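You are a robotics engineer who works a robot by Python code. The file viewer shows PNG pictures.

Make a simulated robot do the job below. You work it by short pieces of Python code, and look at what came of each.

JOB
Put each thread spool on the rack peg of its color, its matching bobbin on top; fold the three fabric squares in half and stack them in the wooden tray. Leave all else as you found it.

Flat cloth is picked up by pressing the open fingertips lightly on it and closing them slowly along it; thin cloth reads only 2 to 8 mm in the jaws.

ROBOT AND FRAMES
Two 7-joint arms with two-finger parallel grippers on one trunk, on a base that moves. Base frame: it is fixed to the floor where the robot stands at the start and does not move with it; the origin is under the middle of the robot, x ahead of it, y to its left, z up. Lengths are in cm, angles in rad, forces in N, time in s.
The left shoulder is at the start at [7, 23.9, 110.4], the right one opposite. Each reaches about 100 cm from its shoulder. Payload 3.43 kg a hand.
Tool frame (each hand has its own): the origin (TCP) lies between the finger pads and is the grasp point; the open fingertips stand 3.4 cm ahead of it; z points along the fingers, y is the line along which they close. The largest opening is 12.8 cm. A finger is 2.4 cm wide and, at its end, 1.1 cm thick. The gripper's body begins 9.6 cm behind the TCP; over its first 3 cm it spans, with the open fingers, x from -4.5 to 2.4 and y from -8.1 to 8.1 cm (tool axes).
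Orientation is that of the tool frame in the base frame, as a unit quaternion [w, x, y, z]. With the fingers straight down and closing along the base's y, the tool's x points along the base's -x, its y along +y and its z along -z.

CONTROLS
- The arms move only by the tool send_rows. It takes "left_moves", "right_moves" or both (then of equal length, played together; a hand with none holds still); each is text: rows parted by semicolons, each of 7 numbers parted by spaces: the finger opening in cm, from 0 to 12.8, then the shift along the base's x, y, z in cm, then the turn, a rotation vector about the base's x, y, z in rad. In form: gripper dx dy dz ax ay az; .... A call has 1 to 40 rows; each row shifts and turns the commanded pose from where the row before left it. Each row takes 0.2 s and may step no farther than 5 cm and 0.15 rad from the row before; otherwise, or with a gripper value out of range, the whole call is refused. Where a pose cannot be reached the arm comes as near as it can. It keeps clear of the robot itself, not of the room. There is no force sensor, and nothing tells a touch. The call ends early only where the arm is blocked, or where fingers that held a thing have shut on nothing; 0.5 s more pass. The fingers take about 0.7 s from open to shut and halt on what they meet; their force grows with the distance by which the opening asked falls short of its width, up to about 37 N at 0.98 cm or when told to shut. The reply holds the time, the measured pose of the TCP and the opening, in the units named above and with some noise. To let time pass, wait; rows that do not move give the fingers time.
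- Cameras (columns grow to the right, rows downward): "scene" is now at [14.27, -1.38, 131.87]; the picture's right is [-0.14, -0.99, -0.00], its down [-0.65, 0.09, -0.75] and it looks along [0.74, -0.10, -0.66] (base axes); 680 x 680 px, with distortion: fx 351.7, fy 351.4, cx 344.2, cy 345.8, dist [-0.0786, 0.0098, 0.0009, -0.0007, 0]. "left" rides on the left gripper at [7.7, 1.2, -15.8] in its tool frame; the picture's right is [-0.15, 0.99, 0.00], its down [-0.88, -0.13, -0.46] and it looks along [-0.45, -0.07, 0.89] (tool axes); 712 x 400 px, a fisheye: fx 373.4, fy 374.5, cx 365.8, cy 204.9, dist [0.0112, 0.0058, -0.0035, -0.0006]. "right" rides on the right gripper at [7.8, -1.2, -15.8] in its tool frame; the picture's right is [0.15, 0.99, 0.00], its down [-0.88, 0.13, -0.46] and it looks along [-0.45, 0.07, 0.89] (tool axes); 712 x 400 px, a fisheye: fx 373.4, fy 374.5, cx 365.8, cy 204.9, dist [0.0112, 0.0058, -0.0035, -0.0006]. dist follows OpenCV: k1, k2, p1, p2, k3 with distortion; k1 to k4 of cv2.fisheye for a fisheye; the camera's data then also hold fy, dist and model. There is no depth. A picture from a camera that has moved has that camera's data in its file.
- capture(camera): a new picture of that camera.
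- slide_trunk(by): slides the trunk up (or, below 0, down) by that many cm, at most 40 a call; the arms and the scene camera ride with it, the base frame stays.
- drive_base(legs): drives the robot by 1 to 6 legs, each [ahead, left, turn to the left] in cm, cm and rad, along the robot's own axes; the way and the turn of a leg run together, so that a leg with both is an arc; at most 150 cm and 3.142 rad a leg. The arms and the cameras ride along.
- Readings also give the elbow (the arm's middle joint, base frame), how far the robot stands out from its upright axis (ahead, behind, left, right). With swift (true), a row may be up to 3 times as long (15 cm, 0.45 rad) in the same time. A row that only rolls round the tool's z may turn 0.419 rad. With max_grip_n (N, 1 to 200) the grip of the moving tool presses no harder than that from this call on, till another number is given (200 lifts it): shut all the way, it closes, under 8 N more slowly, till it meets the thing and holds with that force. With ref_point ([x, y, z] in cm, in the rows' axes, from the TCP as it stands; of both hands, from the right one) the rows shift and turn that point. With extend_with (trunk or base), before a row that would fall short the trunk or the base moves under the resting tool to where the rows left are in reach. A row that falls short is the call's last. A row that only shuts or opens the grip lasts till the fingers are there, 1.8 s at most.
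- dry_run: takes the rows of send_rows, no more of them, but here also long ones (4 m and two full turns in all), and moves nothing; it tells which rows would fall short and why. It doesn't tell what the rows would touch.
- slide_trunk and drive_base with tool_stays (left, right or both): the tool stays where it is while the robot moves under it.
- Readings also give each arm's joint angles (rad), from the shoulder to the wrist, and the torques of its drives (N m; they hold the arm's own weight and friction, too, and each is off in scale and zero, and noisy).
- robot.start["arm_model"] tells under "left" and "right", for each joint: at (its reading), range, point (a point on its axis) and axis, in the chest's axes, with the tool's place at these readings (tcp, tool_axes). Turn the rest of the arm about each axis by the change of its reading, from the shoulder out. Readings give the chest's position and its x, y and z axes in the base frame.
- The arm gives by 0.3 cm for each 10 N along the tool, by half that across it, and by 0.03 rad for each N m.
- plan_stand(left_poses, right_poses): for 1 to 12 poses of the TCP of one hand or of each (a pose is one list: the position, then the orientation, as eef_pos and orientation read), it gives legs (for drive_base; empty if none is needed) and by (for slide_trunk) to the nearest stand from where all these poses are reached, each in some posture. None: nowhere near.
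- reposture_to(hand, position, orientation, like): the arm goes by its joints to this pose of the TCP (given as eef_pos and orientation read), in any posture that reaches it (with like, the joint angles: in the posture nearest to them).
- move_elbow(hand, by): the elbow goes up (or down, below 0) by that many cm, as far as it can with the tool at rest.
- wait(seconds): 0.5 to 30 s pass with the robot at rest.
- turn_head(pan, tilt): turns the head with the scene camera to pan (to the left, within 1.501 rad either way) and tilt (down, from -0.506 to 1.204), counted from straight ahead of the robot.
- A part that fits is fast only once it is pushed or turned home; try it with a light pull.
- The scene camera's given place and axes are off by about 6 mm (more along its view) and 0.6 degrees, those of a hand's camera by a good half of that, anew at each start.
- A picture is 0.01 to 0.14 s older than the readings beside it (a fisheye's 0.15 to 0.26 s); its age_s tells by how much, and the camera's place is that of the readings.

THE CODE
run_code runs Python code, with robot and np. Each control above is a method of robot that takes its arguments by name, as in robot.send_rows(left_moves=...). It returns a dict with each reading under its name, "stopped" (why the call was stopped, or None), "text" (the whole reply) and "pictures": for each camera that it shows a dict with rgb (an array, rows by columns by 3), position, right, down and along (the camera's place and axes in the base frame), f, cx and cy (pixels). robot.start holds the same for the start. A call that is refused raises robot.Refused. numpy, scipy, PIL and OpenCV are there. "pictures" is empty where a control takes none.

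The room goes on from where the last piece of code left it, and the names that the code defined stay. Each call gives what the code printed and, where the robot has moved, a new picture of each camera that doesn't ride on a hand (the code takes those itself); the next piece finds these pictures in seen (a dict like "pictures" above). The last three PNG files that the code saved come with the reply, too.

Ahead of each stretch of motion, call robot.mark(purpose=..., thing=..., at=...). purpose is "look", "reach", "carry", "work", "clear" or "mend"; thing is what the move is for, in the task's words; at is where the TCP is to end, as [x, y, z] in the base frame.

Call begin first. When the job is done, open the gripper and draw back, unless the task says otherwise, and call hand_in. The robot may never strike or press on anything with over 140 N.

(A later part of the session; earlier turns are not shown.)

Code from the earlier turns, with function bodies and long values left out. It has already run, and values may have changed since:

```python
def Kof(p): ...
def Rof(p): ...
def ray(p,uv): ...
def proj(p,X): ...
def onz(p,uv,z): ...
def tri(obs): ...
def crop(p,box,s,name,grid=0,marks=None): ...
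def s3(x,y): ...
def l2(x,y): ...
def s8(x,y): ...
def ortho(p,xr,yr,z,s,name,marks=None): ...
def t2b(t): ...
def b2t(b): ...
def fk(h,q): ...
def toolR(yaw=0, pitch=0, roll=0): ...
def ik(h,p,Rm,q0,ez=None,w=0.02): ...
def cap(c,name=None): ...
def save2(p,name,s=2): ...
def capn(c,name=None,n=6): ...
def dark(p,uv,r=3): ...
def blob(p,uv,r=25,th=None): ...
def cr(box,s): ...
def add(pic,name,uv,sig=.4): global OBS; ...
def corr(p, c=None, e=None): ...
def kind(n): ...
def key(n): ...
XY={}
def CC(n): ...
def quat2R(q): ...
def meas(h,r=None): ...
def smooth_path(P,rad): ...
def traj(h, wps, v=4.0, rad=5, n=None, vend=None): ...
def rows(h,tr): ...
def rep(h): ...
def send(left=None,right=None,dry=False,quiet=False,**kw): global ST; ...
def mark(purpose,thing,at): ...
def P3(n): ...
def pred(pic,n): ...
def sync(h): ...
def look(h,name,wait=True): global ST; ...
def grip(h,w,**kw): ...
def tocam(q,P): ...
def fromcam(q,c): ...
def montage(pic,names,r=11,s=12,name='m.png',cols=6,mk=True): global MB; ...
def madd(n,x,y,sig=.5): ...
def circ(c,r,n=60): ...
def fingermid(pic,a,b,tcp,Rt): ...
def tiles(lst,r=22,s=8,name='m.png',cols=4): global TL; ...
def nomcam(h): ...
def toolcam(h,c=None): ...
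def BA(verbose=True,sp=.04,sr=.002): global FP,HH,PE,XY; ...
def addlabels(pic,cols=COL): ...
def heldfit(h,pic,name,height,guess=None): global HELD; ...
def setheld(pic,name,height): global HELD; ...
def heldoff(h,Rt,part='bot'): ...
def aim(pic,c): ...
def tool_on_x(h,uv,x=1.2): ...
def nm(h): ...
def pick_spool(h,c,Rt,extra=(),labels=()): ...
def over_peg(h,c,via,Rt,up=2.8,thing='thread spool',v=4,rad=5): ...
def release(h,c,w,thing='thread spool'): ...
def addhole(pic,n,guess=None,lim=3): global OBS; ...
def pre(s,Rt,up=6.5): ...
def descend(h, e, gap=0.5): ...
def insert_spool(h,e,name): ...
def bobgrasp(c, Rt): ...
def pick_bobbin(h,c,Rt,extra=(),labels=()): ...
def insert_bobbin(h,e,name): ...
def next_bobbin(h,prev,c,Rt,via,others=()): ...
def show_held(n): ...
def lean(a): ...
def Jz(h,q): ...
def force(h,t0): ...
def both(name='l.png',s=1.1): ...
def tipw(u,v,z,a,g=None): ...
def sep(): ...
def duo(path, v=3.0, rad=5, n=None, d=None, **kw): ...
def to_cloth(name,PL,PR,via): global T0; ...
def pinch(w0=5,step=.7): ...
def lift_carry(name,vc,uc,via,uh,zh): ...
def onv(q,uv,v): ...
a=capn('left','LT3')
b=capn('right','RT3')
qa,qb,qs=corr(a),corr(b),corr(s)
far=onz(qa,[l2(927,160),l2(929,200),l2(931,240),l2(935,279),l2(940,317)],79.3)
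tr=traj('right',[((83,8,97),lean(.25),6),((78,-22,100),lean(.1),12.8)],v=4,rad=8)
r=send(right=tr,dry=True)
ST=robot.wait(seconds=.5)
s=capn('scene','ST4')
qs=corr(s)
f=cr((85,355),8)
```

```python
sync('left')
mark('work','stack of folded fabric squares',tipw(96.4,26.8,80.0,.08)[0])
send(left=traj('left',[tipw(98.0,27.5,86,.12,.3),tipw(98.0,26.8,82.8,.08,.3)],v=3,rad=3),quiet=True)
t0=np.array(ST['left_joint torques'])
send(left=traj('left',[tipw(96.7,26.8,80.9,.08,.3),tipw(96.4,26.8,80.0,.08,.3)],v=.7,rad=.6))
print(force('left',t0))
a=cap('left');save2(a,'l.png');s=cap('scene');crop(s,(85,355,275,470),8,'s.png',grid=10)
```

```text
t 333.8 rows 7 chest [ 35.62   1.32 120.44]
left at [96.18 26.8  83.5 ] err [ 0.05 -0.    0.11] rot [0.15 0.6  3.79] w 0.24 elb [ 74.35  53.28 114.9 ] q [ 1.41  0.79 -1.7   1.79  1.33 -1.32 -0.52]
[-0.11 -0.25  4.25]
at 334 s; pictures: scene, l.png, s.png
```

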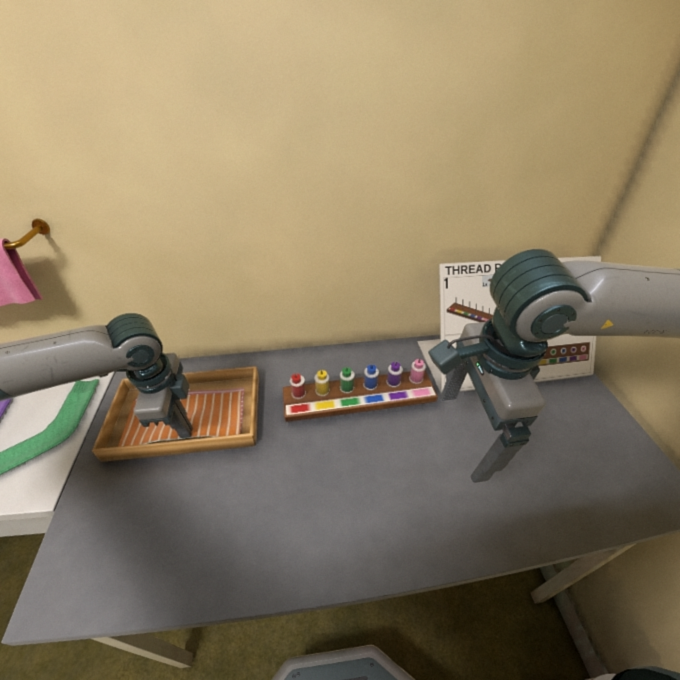

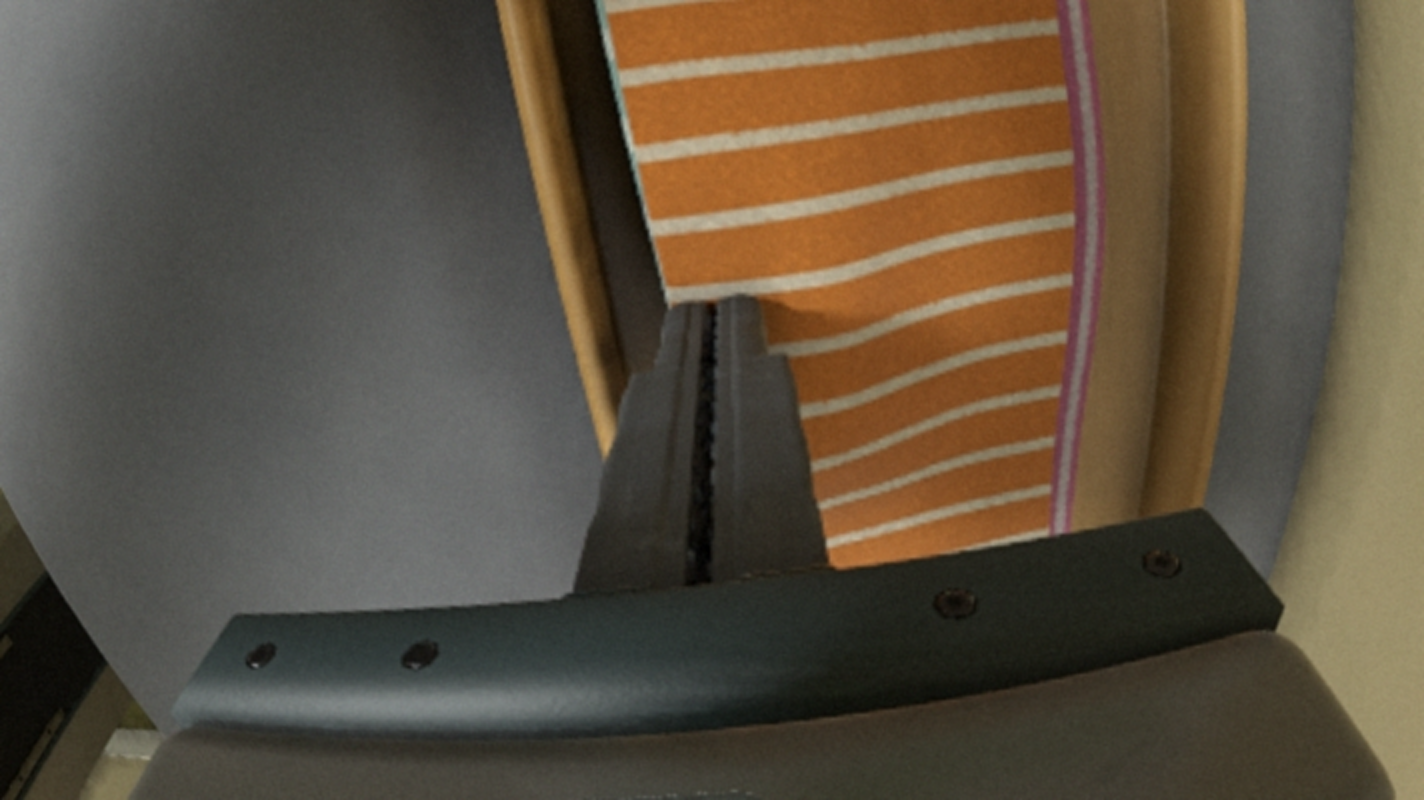

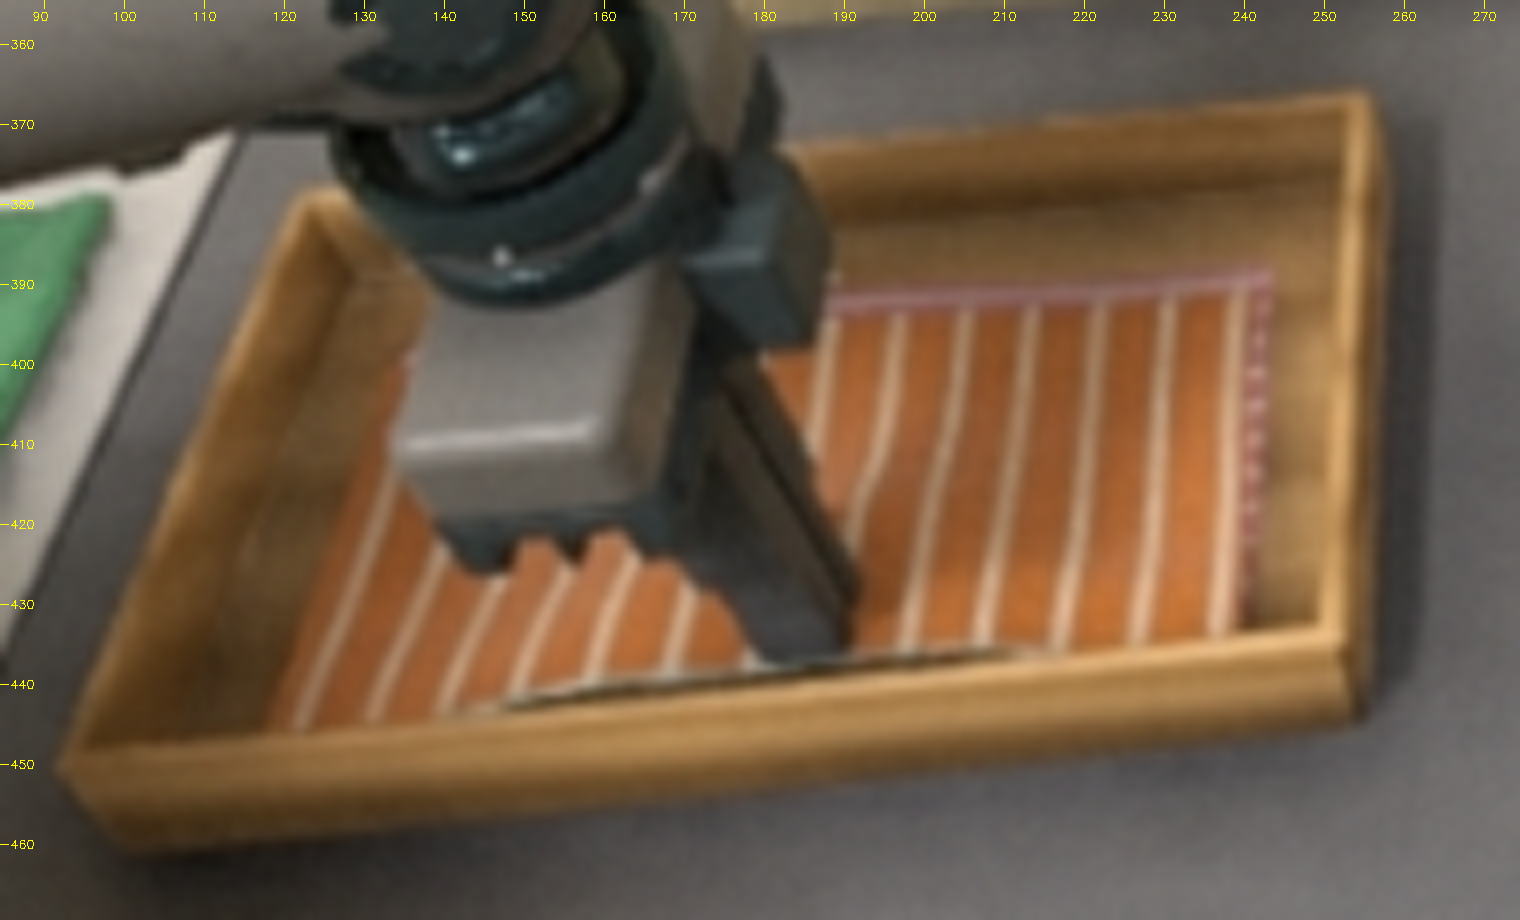

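```python
mark('clear','stack of folded fabric squares',(80,36,100))
send(left=traj('left',[tipw(96.4,26.8,85,.08,.3),((80,36,100),lean(.12),12.8)],v=3,rad=3),max_grip_n=200)
ST=robot.wait(seconds=2)
s=capn('scene','ST5');a=capn('left','LT5');b=capn('right','RT5')
crop(s,(85,355,275,470),8,'s.png',grid=10);save2(a,'l.png');save2(b,'r.png')
```

```text
t 336.6 rows 11 chest [ 35.56   1.39 120.46]
left at [ 80.06  36.05 100.  ] err [0.06 0.05 0.  ] rot [-2.43  0.99  1.01] w 12.76 elb [ 59.05  64.74 122.1 ] q [ 1.67  1.24 -1.58  2.35  1.54 -1.55 -0.46]
at 339 s; pictures: scene, s.png, l.png, r.png
```

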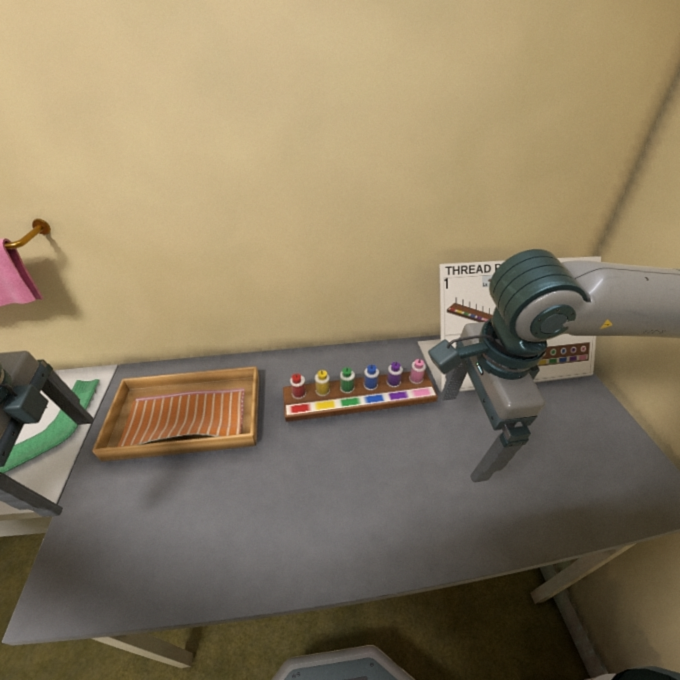

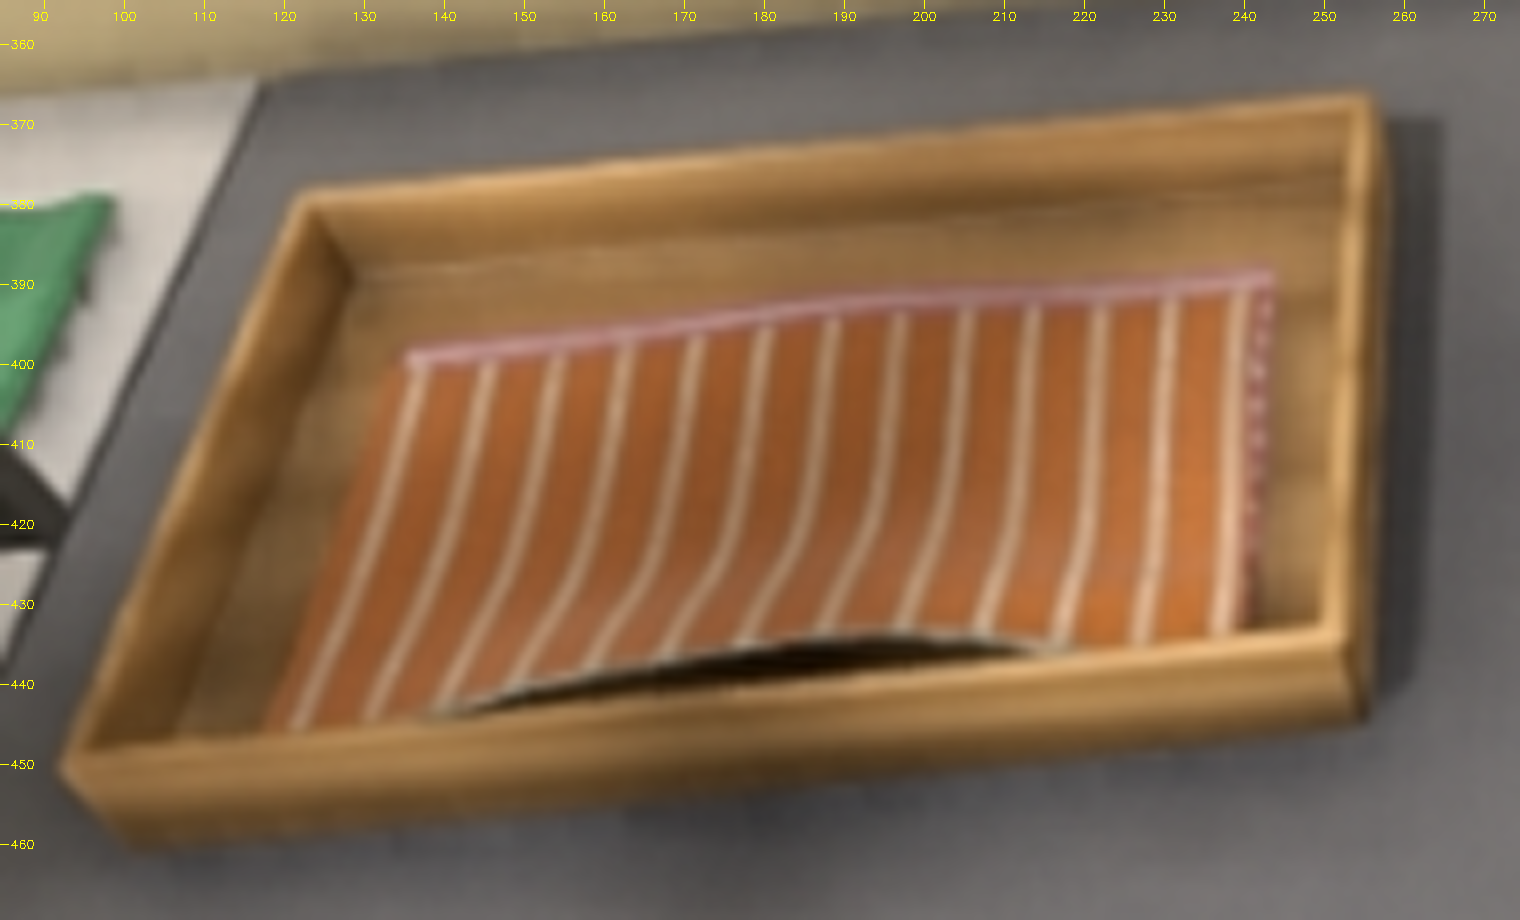

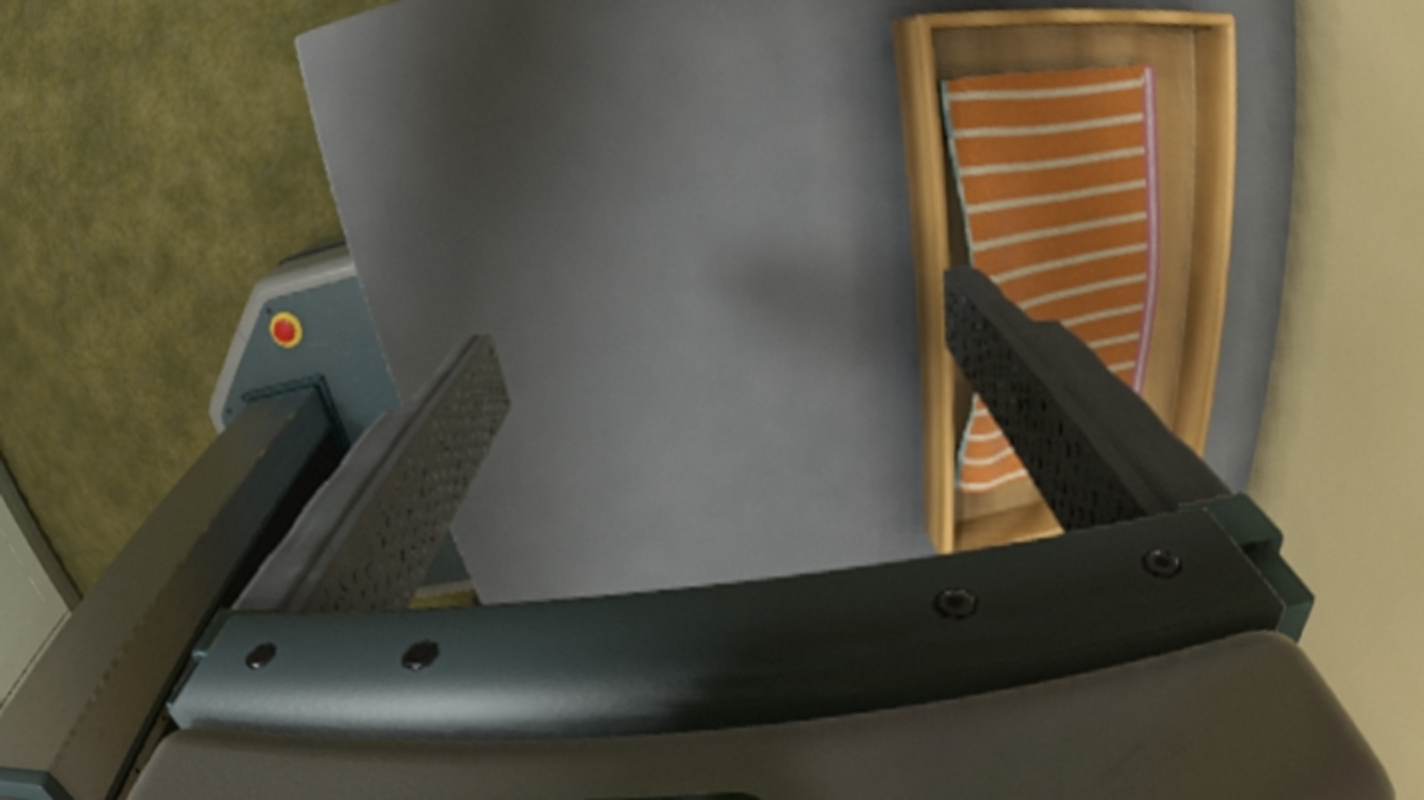

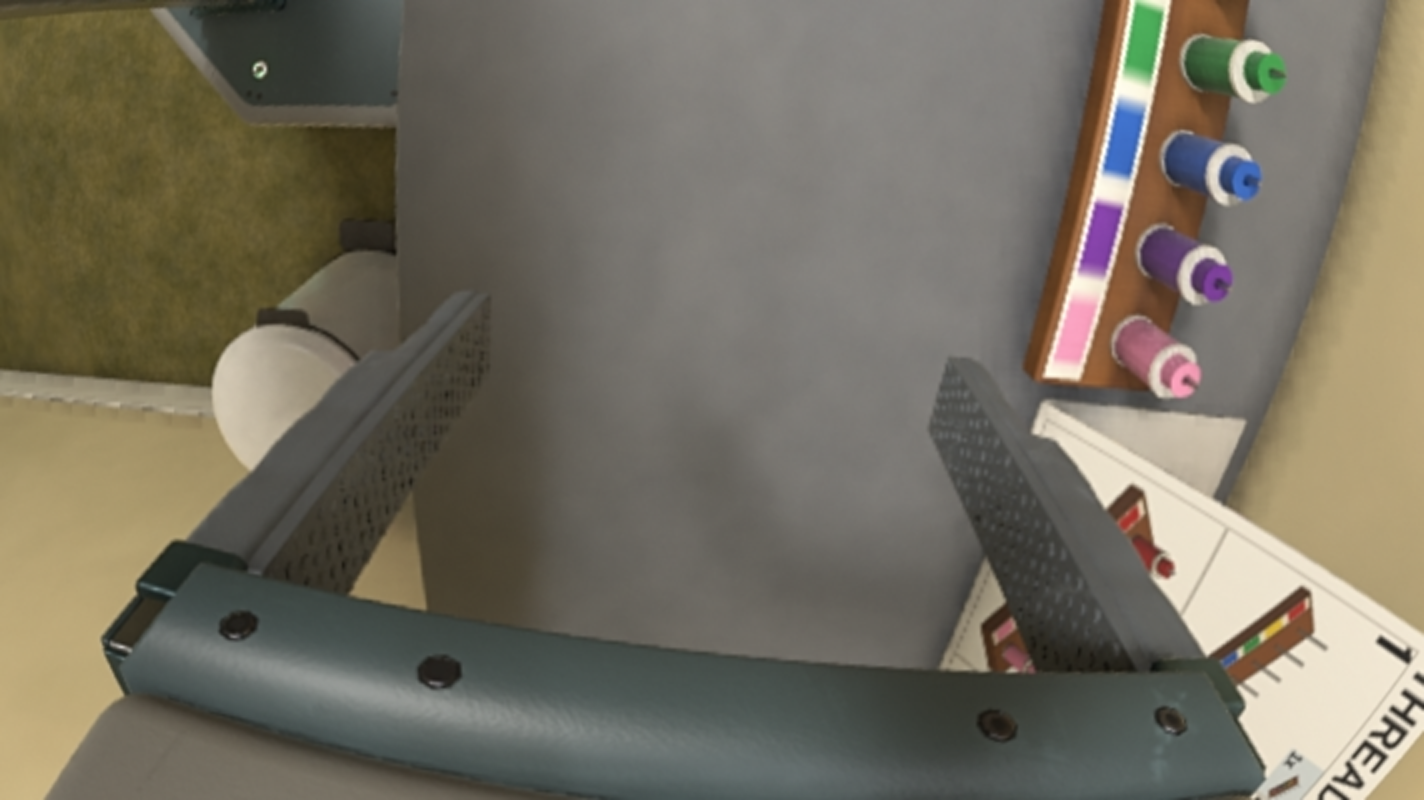

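Request:
hand_in()

```text
Handed in.
```

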